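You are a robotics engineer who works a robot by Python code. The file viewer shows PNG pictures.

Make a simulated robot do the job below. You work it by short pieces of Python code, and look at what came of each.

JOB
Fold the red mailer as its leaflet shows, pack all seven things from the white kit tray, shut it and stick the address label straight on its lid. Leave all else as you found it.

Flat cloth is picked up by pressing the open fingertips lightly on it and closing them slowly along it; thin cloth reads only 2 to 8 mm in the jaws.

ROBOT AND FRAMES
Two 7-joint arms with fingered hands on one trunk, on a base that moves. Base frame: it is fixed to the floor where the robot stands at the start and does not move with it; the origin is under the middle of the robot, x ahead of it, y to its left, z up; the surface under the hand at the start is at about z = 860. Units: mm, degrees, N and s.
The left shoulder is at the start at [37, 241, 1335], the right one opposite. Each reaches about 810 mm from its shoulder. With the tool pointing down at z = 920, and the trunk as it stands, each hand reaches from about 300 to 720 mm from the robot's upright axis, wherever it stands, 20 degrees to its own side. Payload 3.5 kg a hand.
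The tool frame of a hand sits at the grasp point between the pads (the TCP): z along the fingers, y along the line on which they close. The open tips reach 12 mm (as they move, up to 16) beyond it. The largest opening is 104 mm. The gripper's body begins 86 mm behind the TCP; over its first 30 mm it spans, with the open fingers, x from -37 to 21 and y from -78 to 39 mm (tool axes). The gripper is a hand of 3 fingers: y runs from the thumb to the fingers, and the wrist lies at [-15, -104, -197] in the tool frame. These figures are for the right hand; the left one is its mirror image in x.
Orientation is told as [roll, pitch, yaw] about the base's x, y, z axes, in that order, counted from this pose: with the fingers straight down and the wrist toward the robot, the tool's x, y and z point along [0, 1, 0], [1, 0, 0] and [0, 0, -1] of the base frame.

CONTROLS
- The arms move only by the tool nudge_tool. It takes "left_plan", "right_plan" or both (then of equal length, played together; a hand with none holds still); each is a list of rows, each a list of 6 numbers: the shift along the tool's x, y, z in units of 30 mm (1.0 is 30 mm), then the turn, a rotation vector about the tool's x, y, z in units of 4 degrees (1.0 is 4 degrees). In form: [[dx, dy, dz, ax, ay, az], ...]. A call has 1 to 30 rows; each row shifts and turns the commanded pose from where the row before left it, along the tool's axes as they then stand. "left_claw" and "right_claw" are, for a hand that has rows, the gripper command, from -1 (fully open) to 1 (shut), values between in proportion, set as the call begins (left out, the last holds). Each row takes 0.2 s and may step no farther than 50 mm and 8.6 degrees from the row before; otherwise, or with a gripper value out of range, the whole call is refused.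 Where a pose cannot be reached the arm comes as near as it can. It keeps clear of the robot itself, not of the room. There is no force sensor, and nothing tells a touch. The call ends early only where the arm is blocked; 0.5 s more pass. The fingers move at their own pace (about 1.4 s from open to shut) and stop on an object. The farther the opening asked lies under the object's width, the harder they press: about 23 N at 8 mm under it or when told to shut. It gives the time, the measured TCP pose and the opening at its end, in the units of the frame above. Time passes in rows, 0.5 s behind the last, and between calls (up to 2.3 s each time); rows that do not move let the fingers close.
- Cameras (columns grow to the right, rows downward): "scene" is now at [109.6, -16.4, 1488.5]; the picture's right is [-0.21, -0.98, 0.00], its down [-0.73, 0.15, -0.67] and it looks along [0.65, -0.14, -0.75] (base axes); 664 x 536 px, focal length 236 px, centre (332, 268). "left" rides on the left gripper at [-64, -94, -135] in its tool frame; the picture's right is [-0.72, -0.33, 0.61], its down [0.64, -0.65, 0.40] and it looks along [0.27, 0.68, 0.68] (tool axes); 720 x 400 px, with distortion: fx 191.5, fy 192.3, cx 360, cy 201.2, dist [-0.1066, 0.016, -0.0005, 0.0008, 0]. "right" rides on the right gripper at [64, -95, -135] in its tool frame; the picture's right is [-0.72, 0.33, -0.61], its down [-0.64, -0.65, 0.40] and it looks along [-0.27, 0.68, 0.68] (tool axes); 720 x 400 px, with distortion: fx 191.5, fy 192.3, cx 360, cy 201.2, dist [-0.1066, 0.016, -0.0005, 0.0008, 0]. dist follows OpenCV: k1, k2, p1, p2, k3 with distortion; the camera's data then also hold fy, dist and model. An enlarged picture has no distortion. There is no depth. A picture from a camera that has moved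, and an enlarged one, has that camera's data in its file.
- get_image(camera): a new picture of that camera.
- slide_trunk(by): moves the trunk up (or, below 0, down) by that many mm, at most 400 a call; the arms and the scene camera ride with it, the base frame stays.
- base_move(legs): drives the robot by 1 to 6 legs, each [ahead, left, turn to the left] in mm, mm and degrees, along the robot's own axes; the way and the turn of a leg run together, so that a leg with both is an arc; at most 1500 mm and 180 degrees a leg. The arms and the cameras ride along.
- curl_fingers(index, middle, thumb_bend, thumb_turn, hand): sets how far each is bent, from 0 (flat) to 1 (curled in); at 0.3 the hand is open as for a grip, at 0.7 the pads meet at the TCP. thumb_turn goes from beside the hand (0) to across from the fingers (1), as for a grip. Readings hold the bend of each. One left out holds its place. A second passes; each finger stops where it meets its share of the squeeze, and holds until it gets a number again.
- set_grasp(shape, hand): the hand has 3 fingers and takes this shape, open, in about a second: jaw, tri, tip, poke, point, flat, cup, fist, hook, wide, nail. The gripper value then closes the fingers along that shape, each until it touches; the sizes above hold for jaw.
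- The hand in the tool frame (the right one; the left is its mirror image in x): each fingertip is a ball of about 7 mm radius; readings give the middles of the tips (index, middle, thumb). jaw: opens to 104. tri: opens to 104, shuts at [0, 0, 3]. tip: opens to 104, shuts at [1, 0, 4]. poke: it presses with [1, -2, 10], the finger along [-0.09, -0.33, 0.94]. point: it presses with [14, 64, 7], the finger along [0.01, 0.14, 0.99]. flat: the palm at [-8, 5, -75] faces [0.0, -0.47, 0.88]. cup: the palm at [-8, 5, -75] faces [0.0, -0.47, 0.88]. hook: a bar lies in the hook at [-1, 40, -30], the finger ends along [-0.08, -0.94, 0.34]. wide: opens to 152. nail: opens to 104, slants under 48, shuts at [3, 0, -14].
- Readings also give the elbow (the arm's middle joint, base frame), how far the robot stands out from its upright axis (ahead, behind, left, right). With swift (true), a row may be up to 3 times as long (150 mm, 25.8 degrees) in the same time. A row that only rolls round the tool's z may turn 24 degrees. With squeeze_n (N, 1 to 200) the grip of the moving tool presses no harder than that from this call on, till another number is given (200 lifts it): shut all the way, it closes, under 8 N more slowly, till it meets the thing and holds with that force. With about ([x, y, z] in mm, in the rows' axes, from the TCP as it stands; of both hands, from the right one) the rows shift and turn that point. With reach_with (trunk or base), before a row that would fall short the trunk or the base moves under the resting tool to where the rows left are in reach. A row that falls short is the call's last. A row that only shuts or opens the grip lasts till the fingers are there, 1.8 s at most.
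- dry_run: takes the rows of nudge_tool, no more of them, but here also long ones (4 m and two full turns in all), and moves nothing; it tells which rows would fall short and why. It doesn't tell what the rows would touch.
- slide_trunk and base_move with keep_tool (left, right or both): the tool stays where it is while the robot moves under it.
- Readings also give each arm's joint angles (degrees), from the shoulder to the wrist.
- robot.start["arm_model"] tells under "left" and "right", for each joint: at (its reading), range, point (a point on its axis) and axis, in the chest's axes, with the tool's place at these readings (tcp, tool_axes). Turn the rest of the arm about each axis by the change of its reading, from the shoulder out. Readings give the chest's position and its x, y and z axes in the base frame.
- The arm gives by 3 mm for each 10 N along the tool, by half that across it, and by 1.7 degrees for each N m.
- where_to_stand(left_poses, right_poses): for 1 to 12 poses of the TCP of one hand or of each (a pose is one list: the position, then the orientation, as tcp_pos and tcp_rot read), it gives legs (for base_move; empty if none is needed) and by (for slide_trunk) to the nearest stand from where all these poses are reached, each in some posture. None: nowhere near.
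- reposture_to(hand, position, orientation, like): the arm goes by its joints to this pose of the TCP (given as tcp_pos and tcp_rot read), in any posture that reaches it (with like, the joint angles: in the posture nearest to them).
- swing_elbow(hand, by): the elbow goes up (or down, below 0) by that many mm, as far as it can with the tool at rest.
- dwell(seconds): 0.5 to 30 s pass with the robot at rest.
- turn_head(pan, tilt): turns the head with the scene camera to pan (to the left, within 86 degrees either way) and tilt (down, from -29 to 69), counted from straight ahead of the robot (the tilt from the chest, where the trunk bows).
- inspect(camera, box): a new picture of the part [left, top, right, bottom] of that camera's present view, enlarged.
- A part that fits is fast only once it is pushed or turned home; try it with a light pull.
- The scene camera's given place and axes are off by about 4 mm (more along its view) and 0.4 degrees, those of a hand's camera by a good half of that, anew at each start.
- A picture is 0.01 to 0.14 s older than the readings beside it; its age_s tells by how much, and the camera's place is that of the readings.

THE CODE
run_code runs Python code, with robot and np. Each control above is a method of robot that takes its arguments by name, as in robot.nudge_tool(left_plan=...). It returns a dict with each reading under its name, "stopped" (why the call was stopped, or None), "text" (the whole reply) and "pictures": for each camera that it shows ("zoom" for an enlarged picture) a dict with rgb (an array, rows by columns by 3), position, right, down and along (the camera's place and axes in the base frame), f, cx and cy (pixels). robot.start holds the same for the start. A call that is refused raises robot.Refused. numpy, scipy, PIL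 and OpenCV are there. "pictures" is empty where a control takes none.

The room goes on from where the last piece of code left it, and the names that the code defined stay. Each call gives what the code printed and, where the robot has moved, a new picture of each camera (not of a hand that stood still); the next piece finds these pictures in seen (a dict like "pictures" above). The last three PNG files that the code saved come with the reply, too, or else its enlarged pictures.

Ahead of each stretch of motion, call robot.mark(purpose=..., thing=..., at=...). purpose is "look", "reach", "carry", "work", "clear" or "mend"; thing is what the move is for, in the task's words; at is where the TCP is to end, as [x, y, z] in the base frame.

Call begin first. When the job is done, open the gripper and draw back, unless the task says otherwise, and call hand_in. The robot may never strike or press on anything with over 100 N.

Request:
begin()

```text
The code runs in /workdir/runs/start0.
t: 0.0
left_tcp_pos: [420.8, 150.7, 1094.7]
left_tcp_rot: [-0.1, 0.0, 0.0]
left_grip_width: 103.6
left_shape: jaw
left_bend: [0.3, 0.3, 0.3, 0.97]
left_fingertips: [[-7.0, 58.3, 2.7], [10.0, 59.6, 3.2], [0.4, -58.7, 1.9]]
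left_joint angles: [22.5, -4.2, -14.5, 131.1, -9.1, -115.1, 8.9]
left_elbow: [165.8, 210.8, 1059.7]
right_tcp_pos: [442.6, -248.1, 1118.7]
right_tcp_rot: [0.0, 0.0, 0.0]
right_grip_width: 103.5
right_shape: jaw
right_bend: [0.3, 0.3, 0.3, 0.97]
right_fingertips: [[6.6, 57.6, 2.5], [-10.8, 58.6, 4.6], [-0.1, -59.0, 1.8]]
right_joint angles: [29.2, 21.2, -7.3, 128.7, 21.0, -113.4, 20.3]
right_elbow: [186.6, -346.3, 1094.5]
trunk travel left (down, up): [-430.0, 324.0]
robot x, y, heading: [0.6, -2.1, -0.2]
stands out: [520.0, 240.0, 297.0, 410.0]
chest position: [17.8, -0.2, 1335.3]
chest axes: [[0.9989, 0.0, -0.0473], [0.0, 1.0, 0.0], [0.0473, 0.0, 0.9989]]
head pan, tilt: [-11.9, 48.3]
at 0 s; pictures: scene, right, left
```

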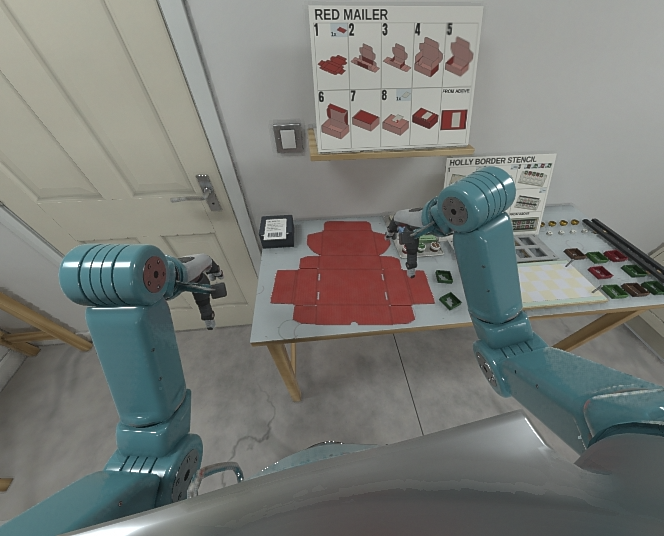

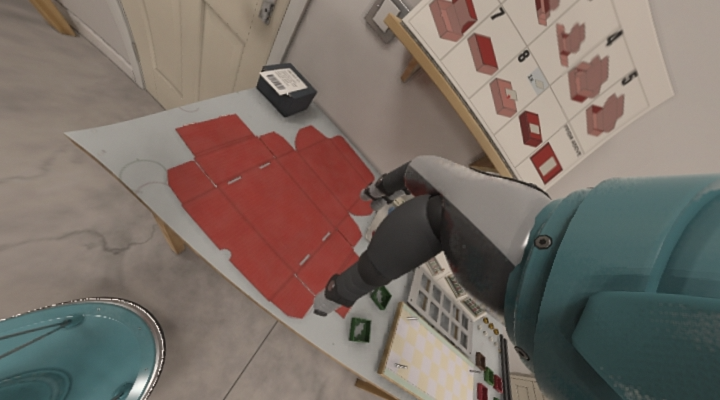

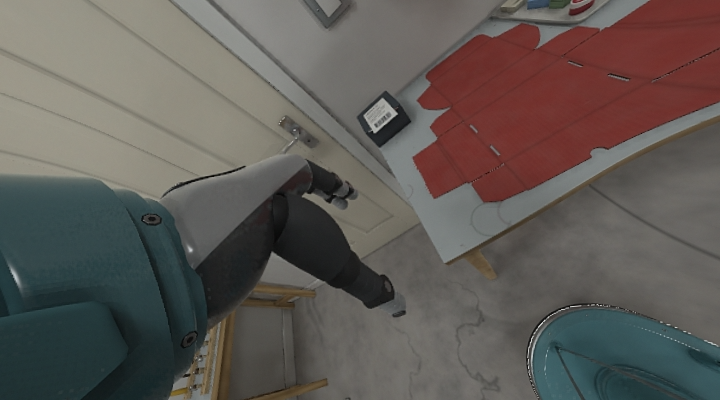

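```python
from PIL import Image
import json
print(robot.start.keys())
print(robot.start['arm_model'])
def sv(r,name,key='zoom'):
    Image.fromarray(r['pictures'][key]['rgb']).save(name)
r=robot.inspect(camera='scene',box=[300,0,490,160]); sv(r,'a.png'); print(r['text'], r['pictures']['zoom']['rgb'].shape)
r=robot.inspect(camera='scene',box=[310,20,400,92]); sv(r,'b.png')
r=robot.inspect(camera='scene',box=[390,20,480,92]); sv(r,'c.png')
```

```text
dict_keys(['stopped', 'text', 't', 'left_tcp_pos', 'left_tcp_rot', 'left_grip_width', 'left_shape', 'left_bend', 'left_fingertips', 'left_joint angles', 'left_elbow', 'right_tcp_pos', 'right_tcp_rot', 'right_grip_width', 'right_shape', 'right_bend', 'right_fingertips', 'right_joint angles', 'right_elbow', 'trunk travel left (down, up)', 'robot x, y, heading', 'stands out', 'chest position', 'chest axes', 'head pan, tilt', 'pictures', 'arm_model'])
{'left': {'at': [22.53, -4.24, -14.49, 131.11, -9.06, -115.13, 8.85], 'range': [[-66.0, 170.0], [-23.0, 147.0], [-147.0, 147.0], [2.0, 144.0], [-164.0, 164.0], [-115.0, 115.0], [-172.0, 172.0]], 'point': [[20.0, 173.5, 0.0], [20.0, 240.5, 0.0], [54.6, 233.8, -83.3], [160.8, 211.1, -266.7], [223.0, 192.3, -199.3], [301.9, 165.9, -29.2], [337.1, 165.9, -71.6]], 'axis': [[0.0, -1.0, 0.0], [0.9236, 0.0, 0.3832], [-0.3822, 0.0739, 0.9211], [-0.2586, -0.9655, -0.0298], [-0.4172, 0.1395, -0.8981], [-0.1182, -0.9881, -0.0986], [-0.6387, -0.0004, 0.7694]], 'slides': [False, False, False, False, False, False, False], 'tcp': [415.5, 150.9, -221.4], 'tool_axes': [[-0.0003, 1.0, 0.0003], [0.9989, 0.0003, 0.047], [0.047, 0.0003, -0.9989]]}, 'right': {'at': [29.22, 21.21, -7.33, 128.69, 21.04, -113.36, 20.31], 'range': [[-66.0, 170.0], [-23.0, 147.0], [-147.0, 147.0], [2.0, 144.0], [-164.0, 164.0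], [-115.0, 115.0], [-172.0, 172.0]], 'point': [[20.0, -173.5, 0.0], [20.0, -240.5, 0.0], [61.2, -273.3, -73.6], [182.8, -346.2, -232.6], [245.3, -323.8, -166.7], [322.7, -263.4, -4.9], [357.9, -263.4, -47.2]], 'axis': [[0.0, -1.0, 0.0], [-0.8728, 0.0, -0.4881], [0.4551, -0.3618, -0.8137], [-0.0639, -0.9247, 0.3754], [0.4087, 0.3189, 0.8551], [0.2673, -0.9377, 0.222], [0.639, 0.0001, -0.7692]], 'slides': [False, False, False, False, False, False, False], 'tcp': [436.4, -248.3, -196.9], 'tool_axes': [[-0.0004, 1.0, -0.0002], [0.9989, 0.0004, 0.0474], [0.0474, -0.0002, -0.9989]]}}
3.35 times; it has an f, cx and cy of its own (536, 664, 3)
at 0 s; pictures: a.png, b.png, c.png
```

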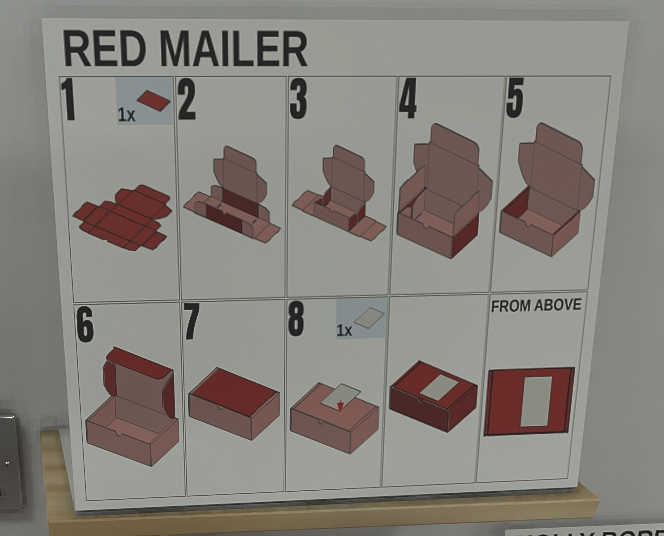

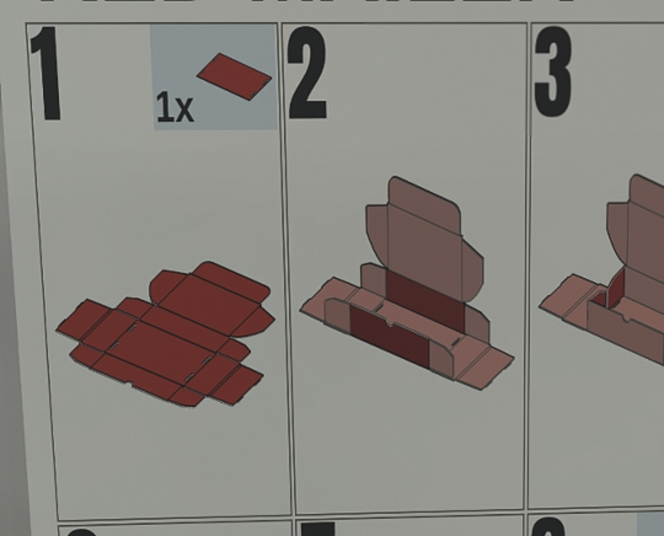

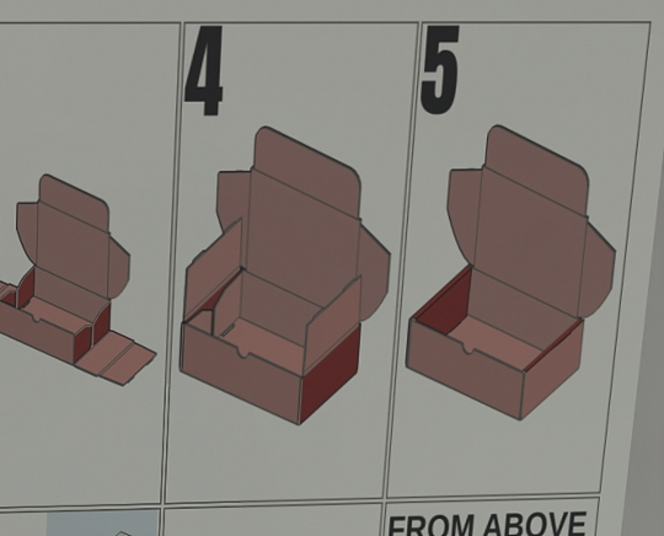

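```python
r=robot.inspect(camera='scene',box=[312,84,400,156]); sv(r,'a.png')
r=robot.inspect(camera='scene',box=[390,84,478,156]); sv(r,'b.png')
r=robot.inspect(camera='scene',box=[245,195,455,345]); sv(r,'c.png'); Z0=r['pictures']['zoom']
print({k:v for k,v in Z0.items() if k!='rgb'})
```

```text
{'position': array([ 109.6,  -16.4, 1488.5]), 'right': array([-0.2064, -0.9785,  0.    ]), 'down': array([-0.7303,  0.1541, -0.6655]), 'along': array([ 0.6511, -0.1374, -0.7464]), 'f': 747.6, 'cx': 275.1, 'cy': 261.7, 'age_s': 0.016}
at 0 s; pictures: a.png, b.png, c.png
```

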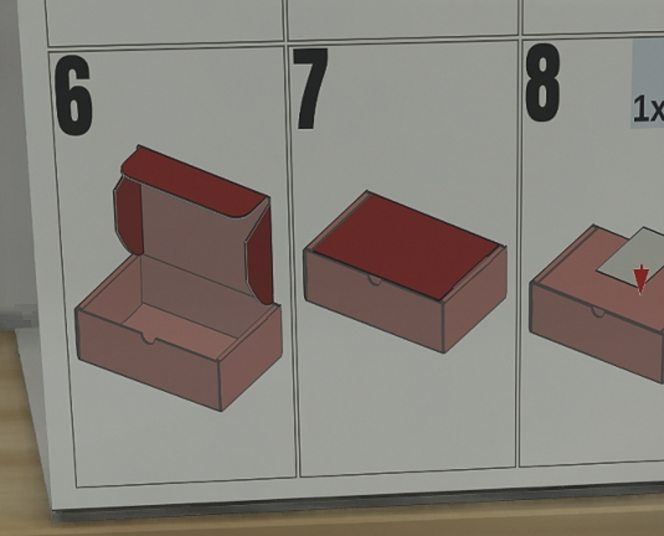

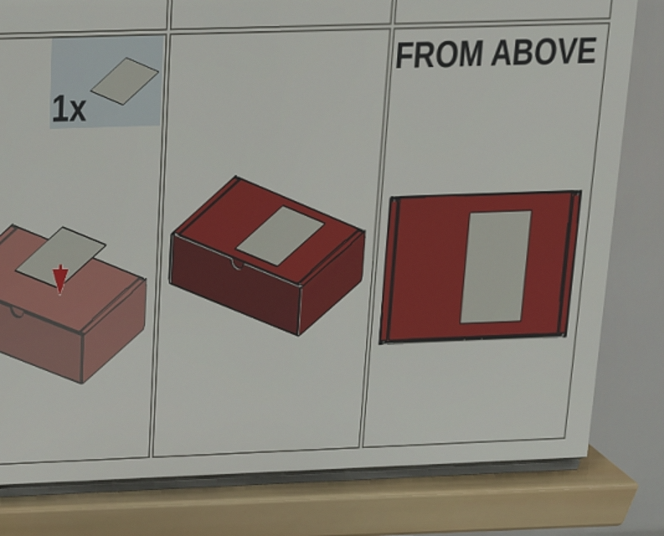

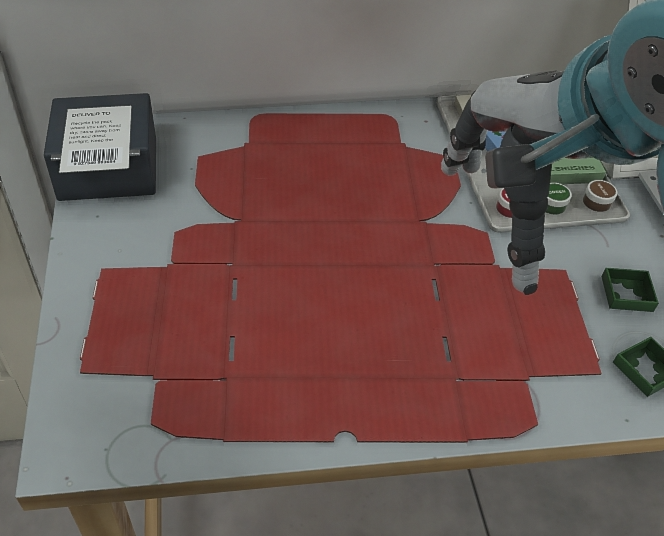

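```python
import cv2
from scipy.spatial.transform import Rotation as Rot
np.set_printoptions(precision=1,suppress=True,linewidth=160)
def proj(c,P):
    P=np.asarray(P,float); d=P-np.asarray(c['position'])
    x=d@np.asarray(c['right']); y=d@np.asarray(c['down']); z=d@np.asarray(c['along'])
    x=x/z;y=y/z
    if c.get('dist') is not None:
        k1,k2,p1,p2,k3=c['dist']; r2=x*x+y*y
        s=1+k1*r2+k2*r2*r2+k3*r2**3
        x,y=x*s+2*p1*x*y+p2*(r2+2*x*x), y*s+p1*(r2+2*y*y)+2*p2*x*y
    fy=c.get('fy',c['f'])
    u=c['cx']+c['f']*x; v=c['cy']+fy*y
    u=np.where(z>0,u,-1e4)
    return np.stack([u,v],-1)
def ray(c,u,v):
    fy=c.get('fy',c['f'])
    x=(u-c['cx'])/c['f']; y=(v-c['cy'])/fy
    if c.get('dist') is not None:
        k1,k2,p1,p2,k3=c['dist']; x0,y0=x,y
        for i in range(60):
            r2=x*x+y*y; s=1+k1*r2+k2*r2*r2+k3*r2**3
            x=(x0-(2*p1*x*y+p2*(r2+2*x*x)))/s; y=(y0-(p1*(r2+2*y*y)+2*p2*x*y))/s
    d=x*np.asarray(c['right'])+y*np.asarray(c['down'])+np.asarray(c['along'])
    return np.asarray(c['position'],float),d/np.linalg.norm(d)
def hit(c,u,v,z):
    o,d=ray(c,u,v); return o+d*(z-o[2])/d[2]
def tri(obs):
    A=np.zeros((3,3));b=np.zeros(3);L=[]
    for c,u,v in obs:
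        o,d=ray(c,u,v);M=np.eye(3)-np.outer(d,d);A+=M;b+=M@o;L.append((o,M))
    p=np.linalg.solve(A,b); return p,[round(float(np.linalg.norm(M@(p-o))),1) for o,M in L]
def topdown(c,z,xr,yr,s=1.5,grid=50):
    xs=np.arange(xr[1],xr[0],-1/s); ys=np.arange(yr[1],yr[0],-1/s)
    X,Y=np.meshgrid(xs,ys,indexing='ij'); P=np.stack([X,Y,np.full_like(X,z)],-1)
    uv=proj(c,P).astype(np.float32)
    im=cv2.remap(np.ascontiguousarray(c['rgb']),uv[...,0],uv[...,1],cv2.INTER_CUBIC)
    if grid:
        for x in range(int(np.ceil(xr[0]/grid)*grid),int(xr[1]),grid):
            r=int((xr[1]-x)*s); cv2.line(im,(0,r),(8,r),(255,255,0),1); cv2.putText(im,str(x),(10,r+4),0,0.4,(255,255,0),1)
        for y in range(int(np.ceil(yr[0]/grid)*grid),int(yr[1]),grid):
            q=int((yr[1]-y)*s); cv2.line(im,(q,0),(q,8),(255,255,0),1); cv2.putText(im,str(y),(q-14,20),0,0.4,(255,255,0),1)
            for x in range(int(np.ceil(xr[0]/grid)*grid),int(xr[1]),grid):
                cv2.circle(im,(q,int((xr[1]-x)*s)),1,(255,255,0),-1)
    return im
def save(im,n): Image.fromarray(im).save(n)
S=robot.start['pictures']
print({k:v for k,v in S['right'].items() if k!='rgb'})
save(topdown(Z0,860,(400,950),(-520,130)),'a.png')
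save(topdown(S['right'],860,(400,950),(-520,130)),'b.png')
save(topdown(S['left'],860,(400,950),(-520,130)),'c.png')
```

```text
{'position': array([ 348.6, -184.7, 1253.7]), 'right': array([ 0.3, -0.7,  0.6]), 'down': array([-0.7, -0.6, -0.4]), 'along': array([ 0.7, -0.3, -0.7]), 'f': 191.5, 'cx': 360.0, 'cy': 201.2, 'fy': 192.3, 'dist': array([-0.1,  0. , -0. ,  0. ,  0. ]), 'model': 'radial', 'age_s': 0.03}
at 0 s; pictures: a.png, b.png, c.png
```

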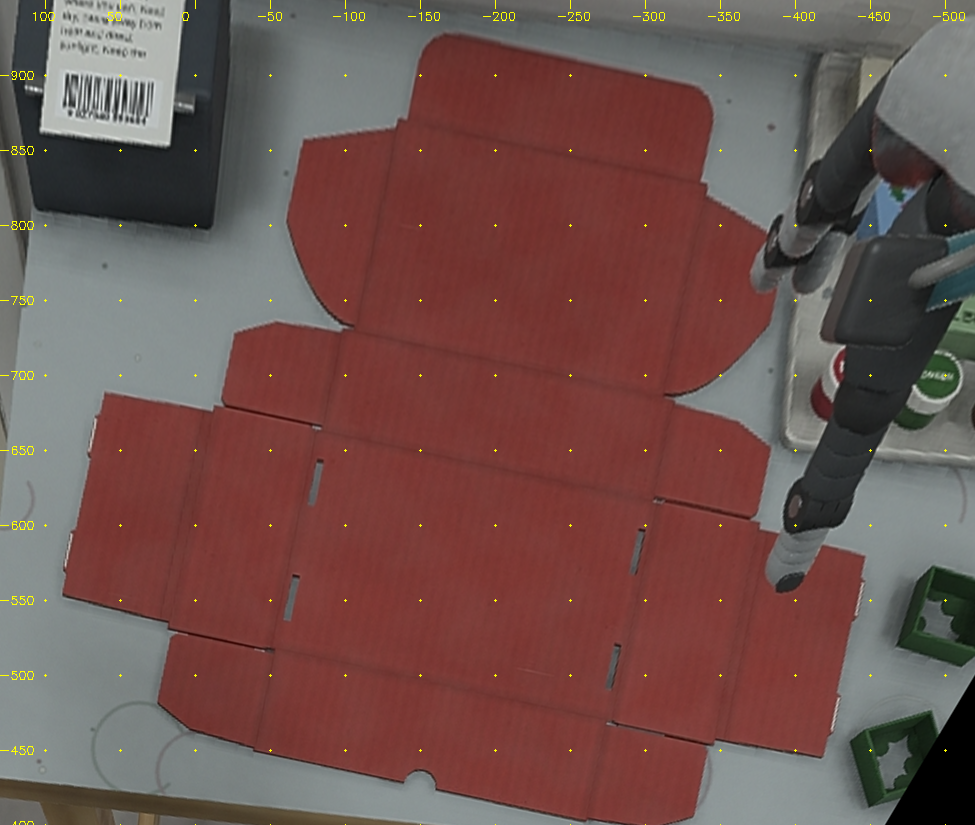

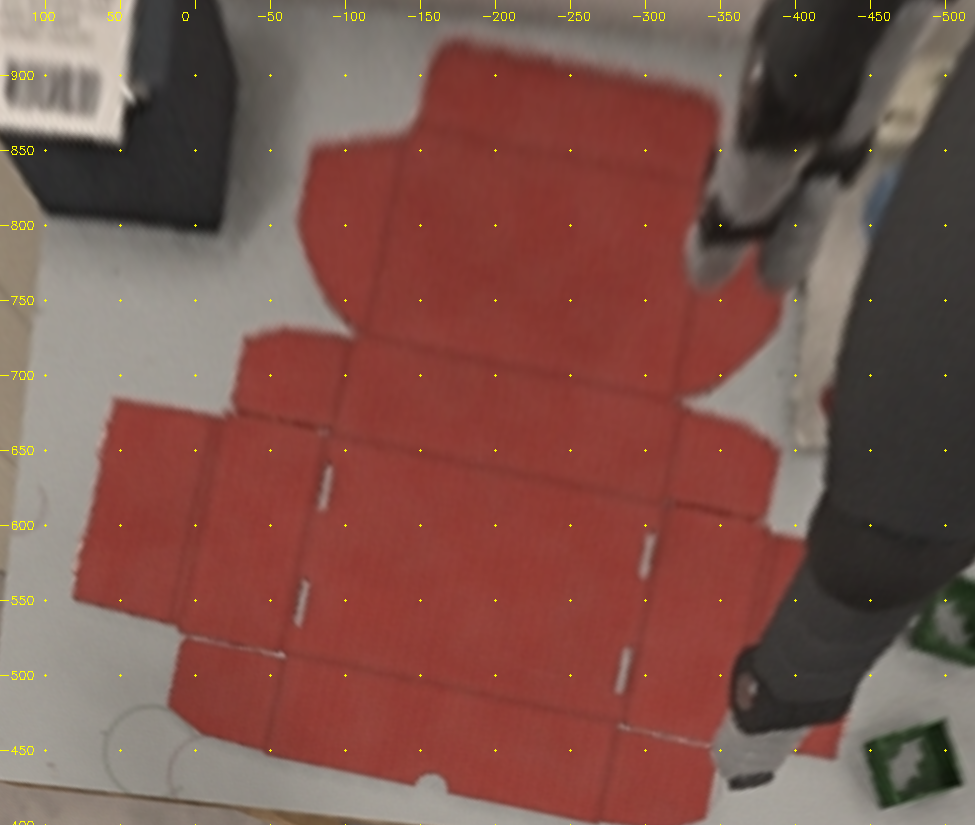

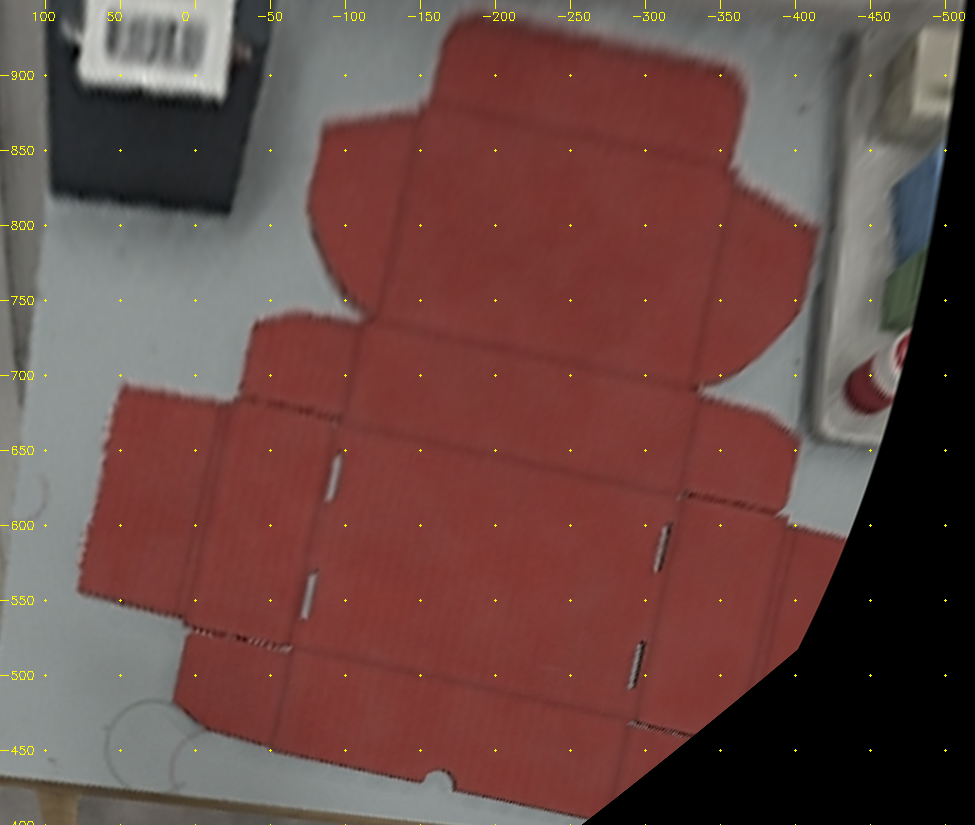

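```python
r=robot.inspect(camera='scene',box=[375,195,485,285]); sv(r,'a.png'); Ztray=r['pictures']['zoom']
r=robot.inspect(camera='scene',box=[235,195,325,268]); sv(r,'b.png'); Zlab=r['pictures']['zoom']
r=robot.inspect(camera='scene',box=[255,250,365,338]); sv(r,'c.png'); Zleft=r['pictures']['zoom']
```

```text
at 0 s; pictures: a.png, b.png, c.png
```

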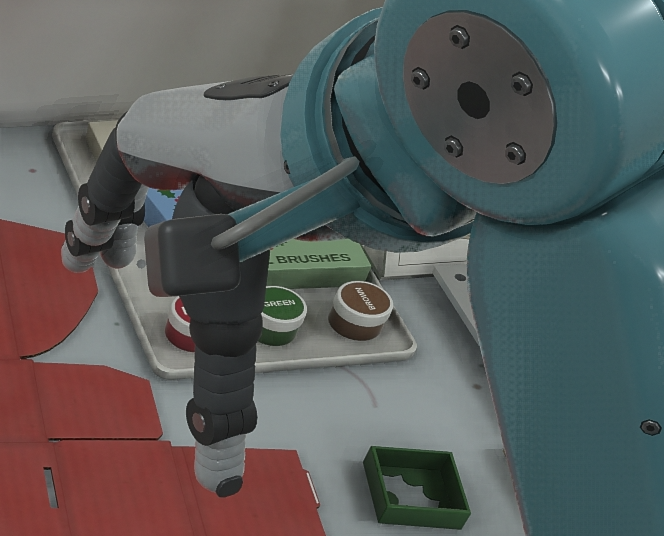

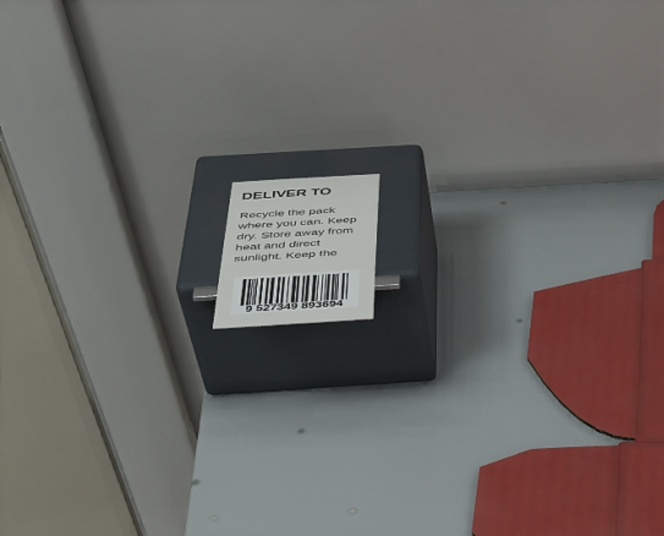

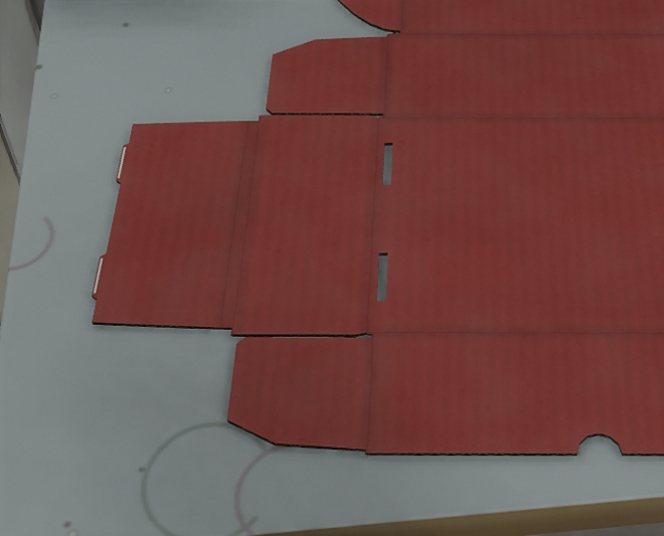

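```python
r=robot.inspect(camera='left',box=[335,75,445,160]); sv(r,'a.png'); ZLlab=r['pictures']['zoom']
r=robot.inspect(camera='right',box=[230,50,340,130]); sv(r,'b.png'); ZRlab=r['pictures']['zoom']
r=robot.inspect(camera='right',box=[150,95,390,330]); sv(r,'c.png'); ZRall=r['pictures']['zoom']
print(ZRall['rgb'].shape)
```

```text
(399, 720, 3)
at 0 s; pictures: a.png, b.png, c.png
```

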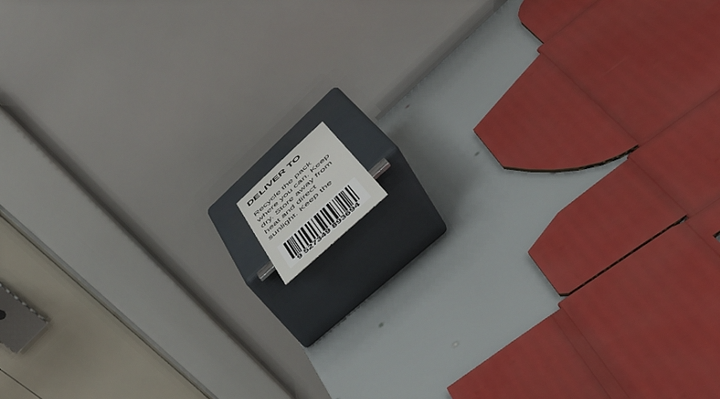

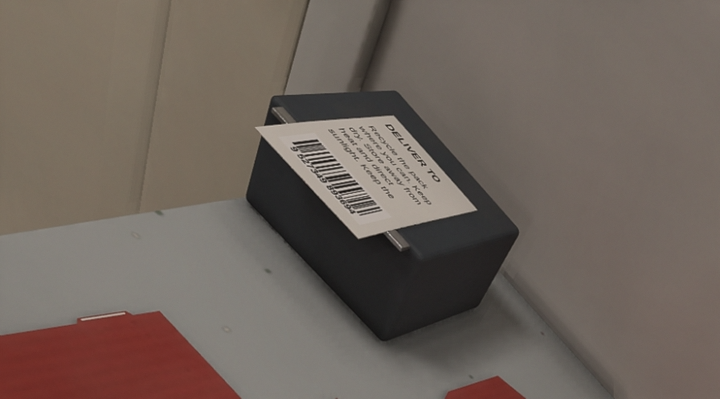

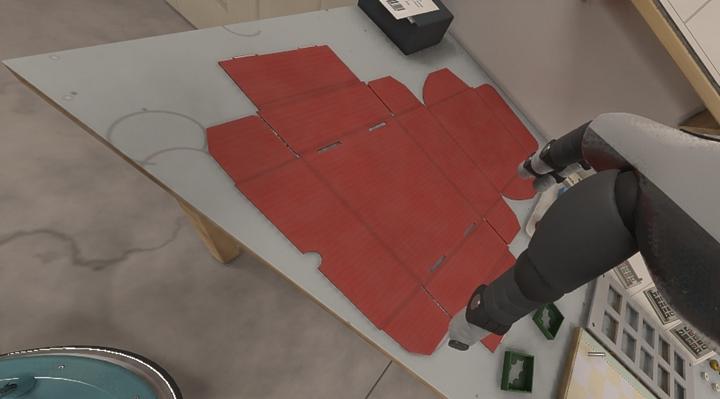

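```python
def td2P(u,v,z=860,xr1=950,yr1=130,s=1.5): return np.array([xr1-v/s,yr1-u/s,z])
A=[(105,393),(63,595),(420,770),(316,482),(292,598),(638,551),(613,667),(303,141)]
B=[(114,399),(74,599),(432,773),(325,488),(302,603),(648,555),(624,671),(312,148)]
C=[(122,383),(78,591),(439,770),(333,477),(309,594),(662,548),(636,665),(322,121)]
for a,b,c in zip(A,B,C):
    obs=[(cam,*proj(cam,td2P(*p))) for cam,p in ((Z0,a),(S['right'],b),(S['left'],c))]
    print(tri(obs), tri(obs[:2])[0], tri(obs[1:])[0], tri([obs[0],obs[2]])[0])
print('label')
for a,b,c in zip([(232,182),(380,173),(374,319),(213,329)],[(236,204),(322,122),(387,194),(286,285)],[(394,115),(477,210),(358,238),(255,127)]):
    print(tri([(Zlab,*a),(ZLlab,*b),(ZRlab,*c)]))
```

```text
(array([681.5,  53.2, 867.8]), [5.8, 4.0, 5.2]) [694.7  60.9 850.1] [679.4  49.5 870.5] [640.8  53.9 912.7]
(array([551.8,  81.9, 862.3]), [5.6, 2.8, 4.5]) [558.1  88.9 849.8] [550.1  77.8 865.6] [526.   80.  903.3]
(array([ 433.6, -154.7,  866.9]), [6.0, 3.8, 2.7]) [ 439.5 -154.7  849.3] [ 434.  -158.4  866.4] [ 428.1 -146.7  881.2]
(array([622.4, -85.1, 867.5]), [5.2, 3.9, 3.5]) [636.4 -82.5 847. ] [622.3 -87.9 867.7] [606.7 -77.9 888.5]
(array([547.1, -69.7, 866.4]), [5.5, 3.7, 3.7]) [556.5 -66.6 848.4] [547.  -72.8 867. ] [534.7 -63.1 887.2]
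(array([ 572.8, -294. ,  874.2]), [4.5, 3.9, 1.7]) [ 591.  -304.   845.4] [ 575.  -298.7  871.2] [ 567.  -285.6  883. ]
(array([ 498.7, -278.9,  872.5]), [5.0, 4.0, 2.0]) [ 507.3 -284.6  853.4] [ 500.2 -283.4  870. ] [ 494.2 -270.7  881.1]
(array([845.9, -76.3, 869.6]), [5.2, 5.4, 5.5]) [874.8 -73.3 842.9] [846.1 -79.  870.1] [815.5 -68.5 895.3]
label
(array([885.7,  70.9, 936.5]), [5.7, 4.5, 3.3])
(array([874.6,  -5.1, 937.9]), [5.5, 4.2, 3.9])
(array([762. ,   7.2, 936.6]), [5.4, 4.1, 3.3])
(array([772.7,  83.3, 934.7]), [5.4, 4.2, 2.7])
at 0 s; pictures: none, as the robot has not moved
```

```python
r=robot.inspect(camera='right',box=[290,270,370,330]); sv(r,'a.png'); ZRth=r['pictures']['zoom']
r=robot.inspect(camera='left',box=[290,150,410,230]); sv(r,'b.png'); ZLf=r['pictures']['zoom']
r=robot.inspect(camera='scene',box=[150,235,270,340]); sv(r,'c.png'); ZSl=r['pictures']['zoom']
```

```text
at 0 s; pictures: a.png, b.png, c.png
```

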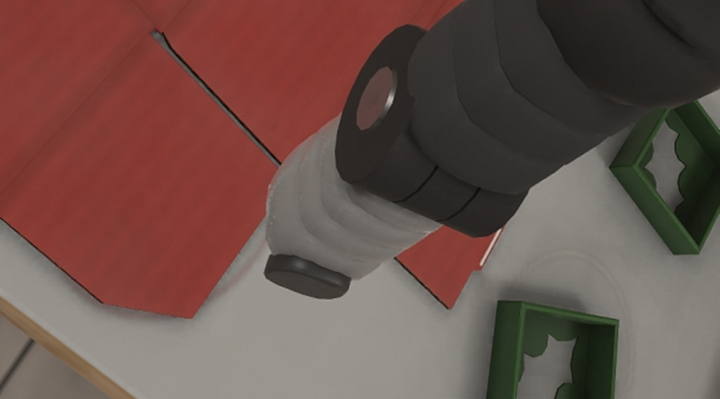

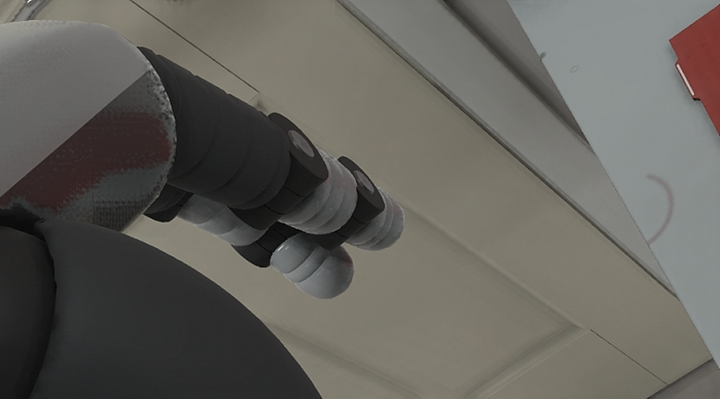

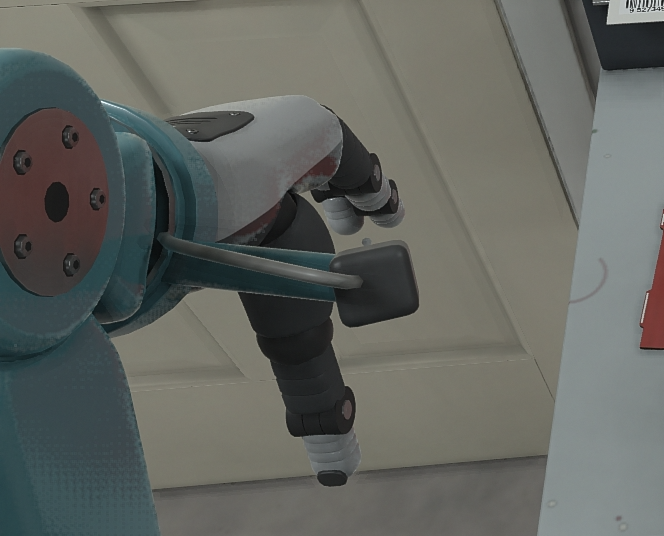

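```python
from scipy.optimize import least_squares
R0=np.array([[0,1,0],[1,0,0],[0,0,-1.]]).T
def rpy2R(r): return Rot.from_euler('xyz',r,degrees=True).as_matrix()@R0
def R2rpy(R): return Rot.from_matrix(R@R0.T).as_euler('xyz',degrees=True)
def rv(axis,deg):
    a=np.asarray(axis,float); return Rot.from_rotvec(a/np.linalg.norm(a)*np.radians(deg)).as_matrix()
AM=robot.start['arm_model']
def fk(h,q,pts=False):
    m=AM[h]; R=np.eye(3); t=np.zeros(3); P=[]
    for i in range(7):
        p=np.array(m['point'][i]); P.append(R@p+t)
        Ri=rv(m['axis'][i],q[i]-m['at'][i]); t=t+R@(p-Ri@p); R=R@Ri
    pos=R@np.array(m['tcp'])+t; Rt=R@np.array(m['tool_axes']).T
    return (pos,Rt,np.array(P)) if pts else (pos,Rt)
st=robot.start
for h in ('left','right'):
    p,R,P=fk(h,st[h+'_joint angles'],True); Cx=np.array(st['chest axes']).T
    print(Cx@p+st['chest position'],R2rpy(Cx@R)); print((P-p)@R)
r=robot.inspect(camera='scene',box=[230,180,560,400]); Zw=r['pictures']['zoom']
save(topdown(Zw,860,(300,1000),(-800,180),s=1.1),'a.png')
r=robot.inspect(camera='right',box=[0,200,260,400]); sv(r,'b.png')
print(robot.dry_run(right_plan=[[0,0,3,0,0,0]])['text'])
```

```text
[ 422.4  151.  1094.3] [0.  0.  0.1]
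[[  23.1 -384.7 -239.9]
 [  90.1 -384.6 -239.9]
 [  83.4 -354.  -155. ]
 [  60.5 -256.6   33.2]
 [  41.6 -191.3  -31.2]
 [  15.1 -104.4 -197.3]
 [  15.1  -71.3 -153.3]]
[ 444.3 -248.7 1117.9] [-0.  0. -0.]
[[  74.7 -406.6 -216.4]
 [   7.7 -406.6 -216.3]
 [ -25.  -368.9 -140.8]
 [ -97.7 -254.9   23.8]
 [ -75.4 -189.4  -39.1]
 [ -15.1 -104.5 -197.2]
 [ -15.1  -71.3 -153.3]]
every row is in reach
right fingertips at the last pose, as now bent (base frame): [[502.0, -242.0, 1025.0], [503.0, -259.0, 1024.0], [385.0, -248.0, 1026.0]]
at 0 s; pictures: scene, a.png, b.png
```

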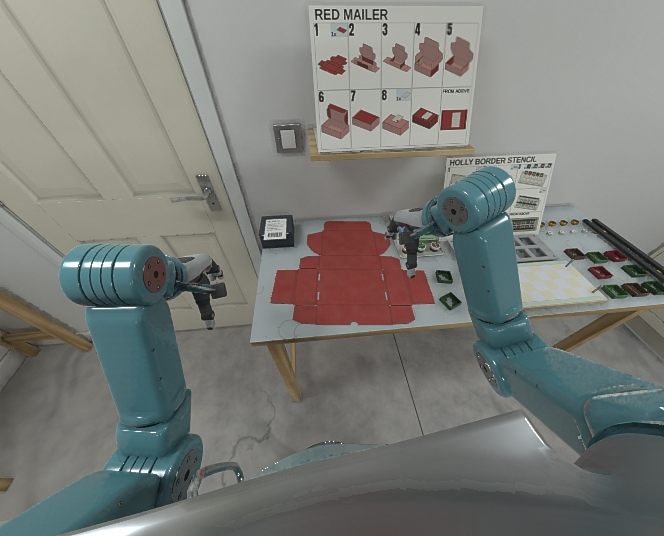

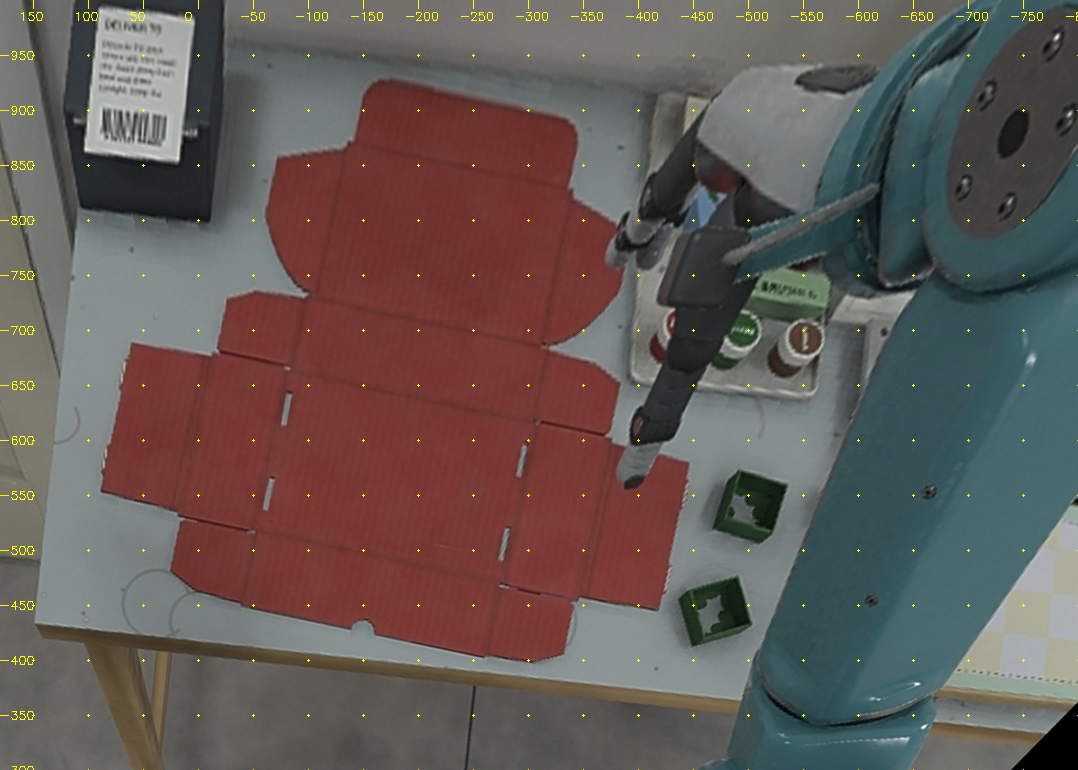

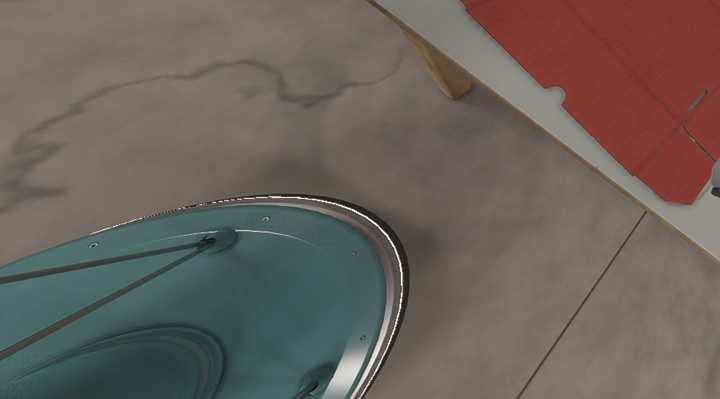

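```python
r=robot.inspect(camera='left',box=[360,275,430,325]); sv(r,'a.png'); T1=r['pictures']['zoom']
r=robot.inspect(camera='scene',box=[188,295,232,335]); sv(r,'b.png'); T2=r['pictures']['zoom']
r=robot.inspect(camera='scene',box=[385,245,435,285]); sv(r,'c.png'); T3=r['pictures']['zoom']
for h,cs in (('left',(T1,T2)),('right',(ZRth,T3))):
    R=rpy2R(st[h+'_tcp_rot']); tp=np.array(st[h+'_fingertips'])@R.T+st[h+'_tcp_pos']
    for c in cs: print(h,proj(c,tp[2]),c['f'],np.linalg.norm(tp[2]-c['position']))
```

```text
left [362.7 203.8] 1348.6 155.87227205058036
left [399.8 398.1] 3168.2 498.38783002479954
right [324.8 207.5] 1125.0 154.82729087599506
right [392.5 381.7] 3139.8 516.6176535891897
at 0 s; pictures: a.png, b.png, c.png
```

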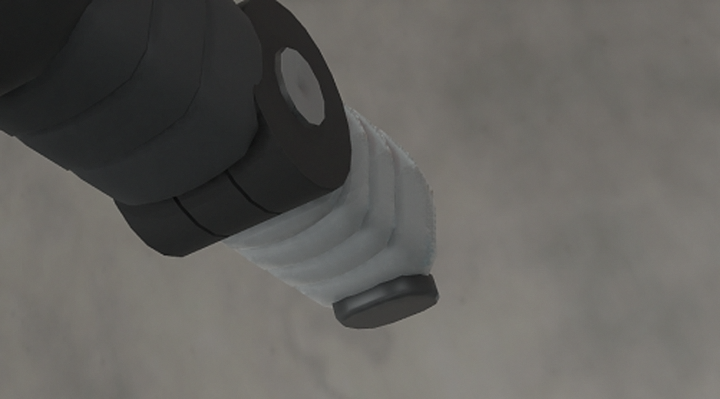

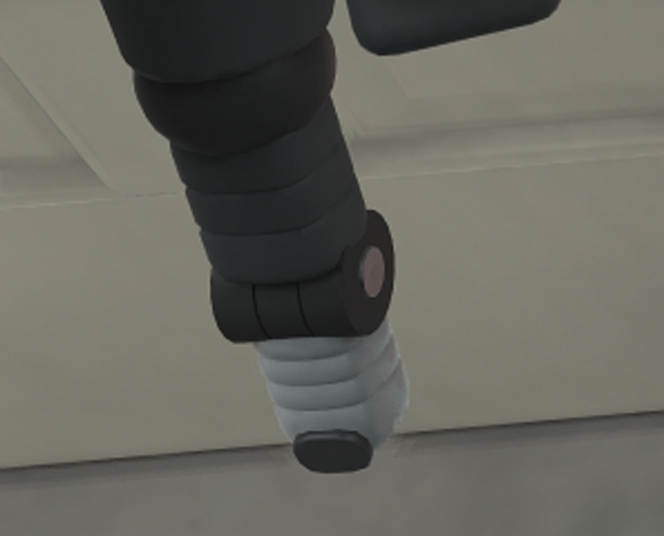

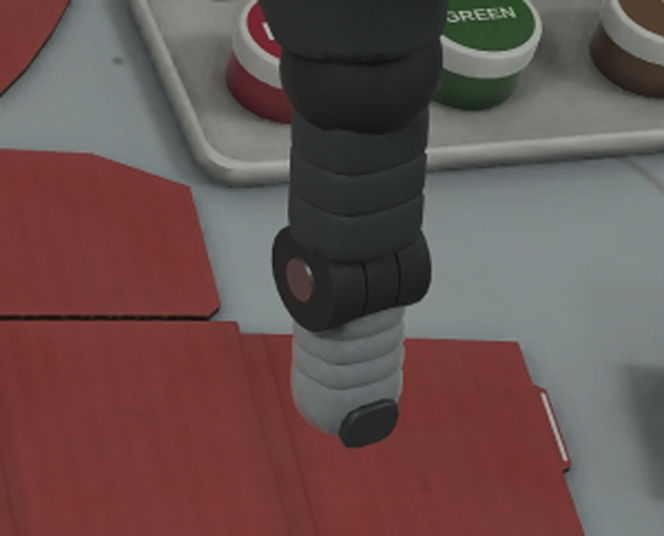

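```python
def tiles(cam,c,P,zoom=4.0):
    "zoomed tiles of camera cam (present data c) that cover the points P"
    uv=proj(c,P); H,W=c['rgb'].shape[:2]
    ok=(uv[:,0]>0)&(uv[:,0]<W)&(uv[:,1]>0)&(uv[:,1]<H); uv=uv[ok]
    w,h=W/zoom,H/zoom; out=[]
    lo=uv.min(0)-3; hi=uv.max(0)+3
    nx=max(1,int(np.ceil((hi[0]-lo[0])/(w*.75)))); ny=max(1,int(np.ceil((hi[1]-lo[1])/(h*.75))))
    for i in range(nx):
        for j in range(ny):
            cx=lo[0]+(i+.5)*(hi[0]-lo[0])/nx; cy=lo[1]+(j+.5)*(hi[1]-lo[1])/ny
            if not np.any((abs(uv[:,0]-cx)<w*.45)&(abs(uv[:,1]-cy)<h*.45)): continue
            b=[max(0,cx-w/2),max(0,cy-h/2),min(W,cx+w/2),min(H,cy+h/2)]
            z=robot.inspect(camera=cam,box=[int(round(x)) for x in b])['pictures']['zoom']; out.append(z)
    return out
def mosaic(T,Pgrid):
    best=np.full(Pgrid.shape[:2],1e9); im=np.zeros(Pgrid.shape[:2]+(3,),np.uint8)
    for c in T:
        uv=proj(c,Pgrid).astype(np.float32); H,W=c['rgb'].shape[:2]
        d=np.maximum(abs(uv[...,0]-W/2)/(W/2),abs(uv[...,1]-H/2)/(H/2))
        w=cv2.remap(np.ascontiguousarray(c['rgb']),uv[...,0],uv[...,1],cv2.INTER_LINEAR)
        m=(d<best)&(d<1); im[m]=w[m]; best[m]=d[m]
    return im
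BOX=dict(c=np.array([565.,-188,860]),yaw=-12.0)
def RB(): return rv([0,0,1],BOX['yaw'])
def b2w(p): return np.asarray(p,float)@RB().T+BOX['c']
def w2b(p): return (np.asarray(p,float)-BOX['c'])@RB()
def bgrid(ur,vr,w,s):
    us=ur[1]-np.arange(int((ur[1]-ur[0])*s))/s; vs=vr[1]-np.arange(int((vr[1]-vr[0])*s))/s
    U,V=np.meshgrid(us,vs,indexing='ij'); return b2w(np.stack([U,V,np.full_like(U,w)],-1))
G=bgrid((-170,370),(-290,290),3,2)
Ps=G[::40,::40].reshape(-1,3)
T0={cam:tiles(cam,S[cam],Ps,4.5) for cam in ('scene','right','left')}
print({k:len(v) for k,v in T0.items()})
M0={k:mosaic(v,G) for k,v in T0.items()}
for k,n in zip(M0,'abc'): save(M0[k],n+'.png')
```

```text
{'scene': 4, 'right': 14, 'left': 11}
at 0 s; pictures: a.png, b.png, c.png
```

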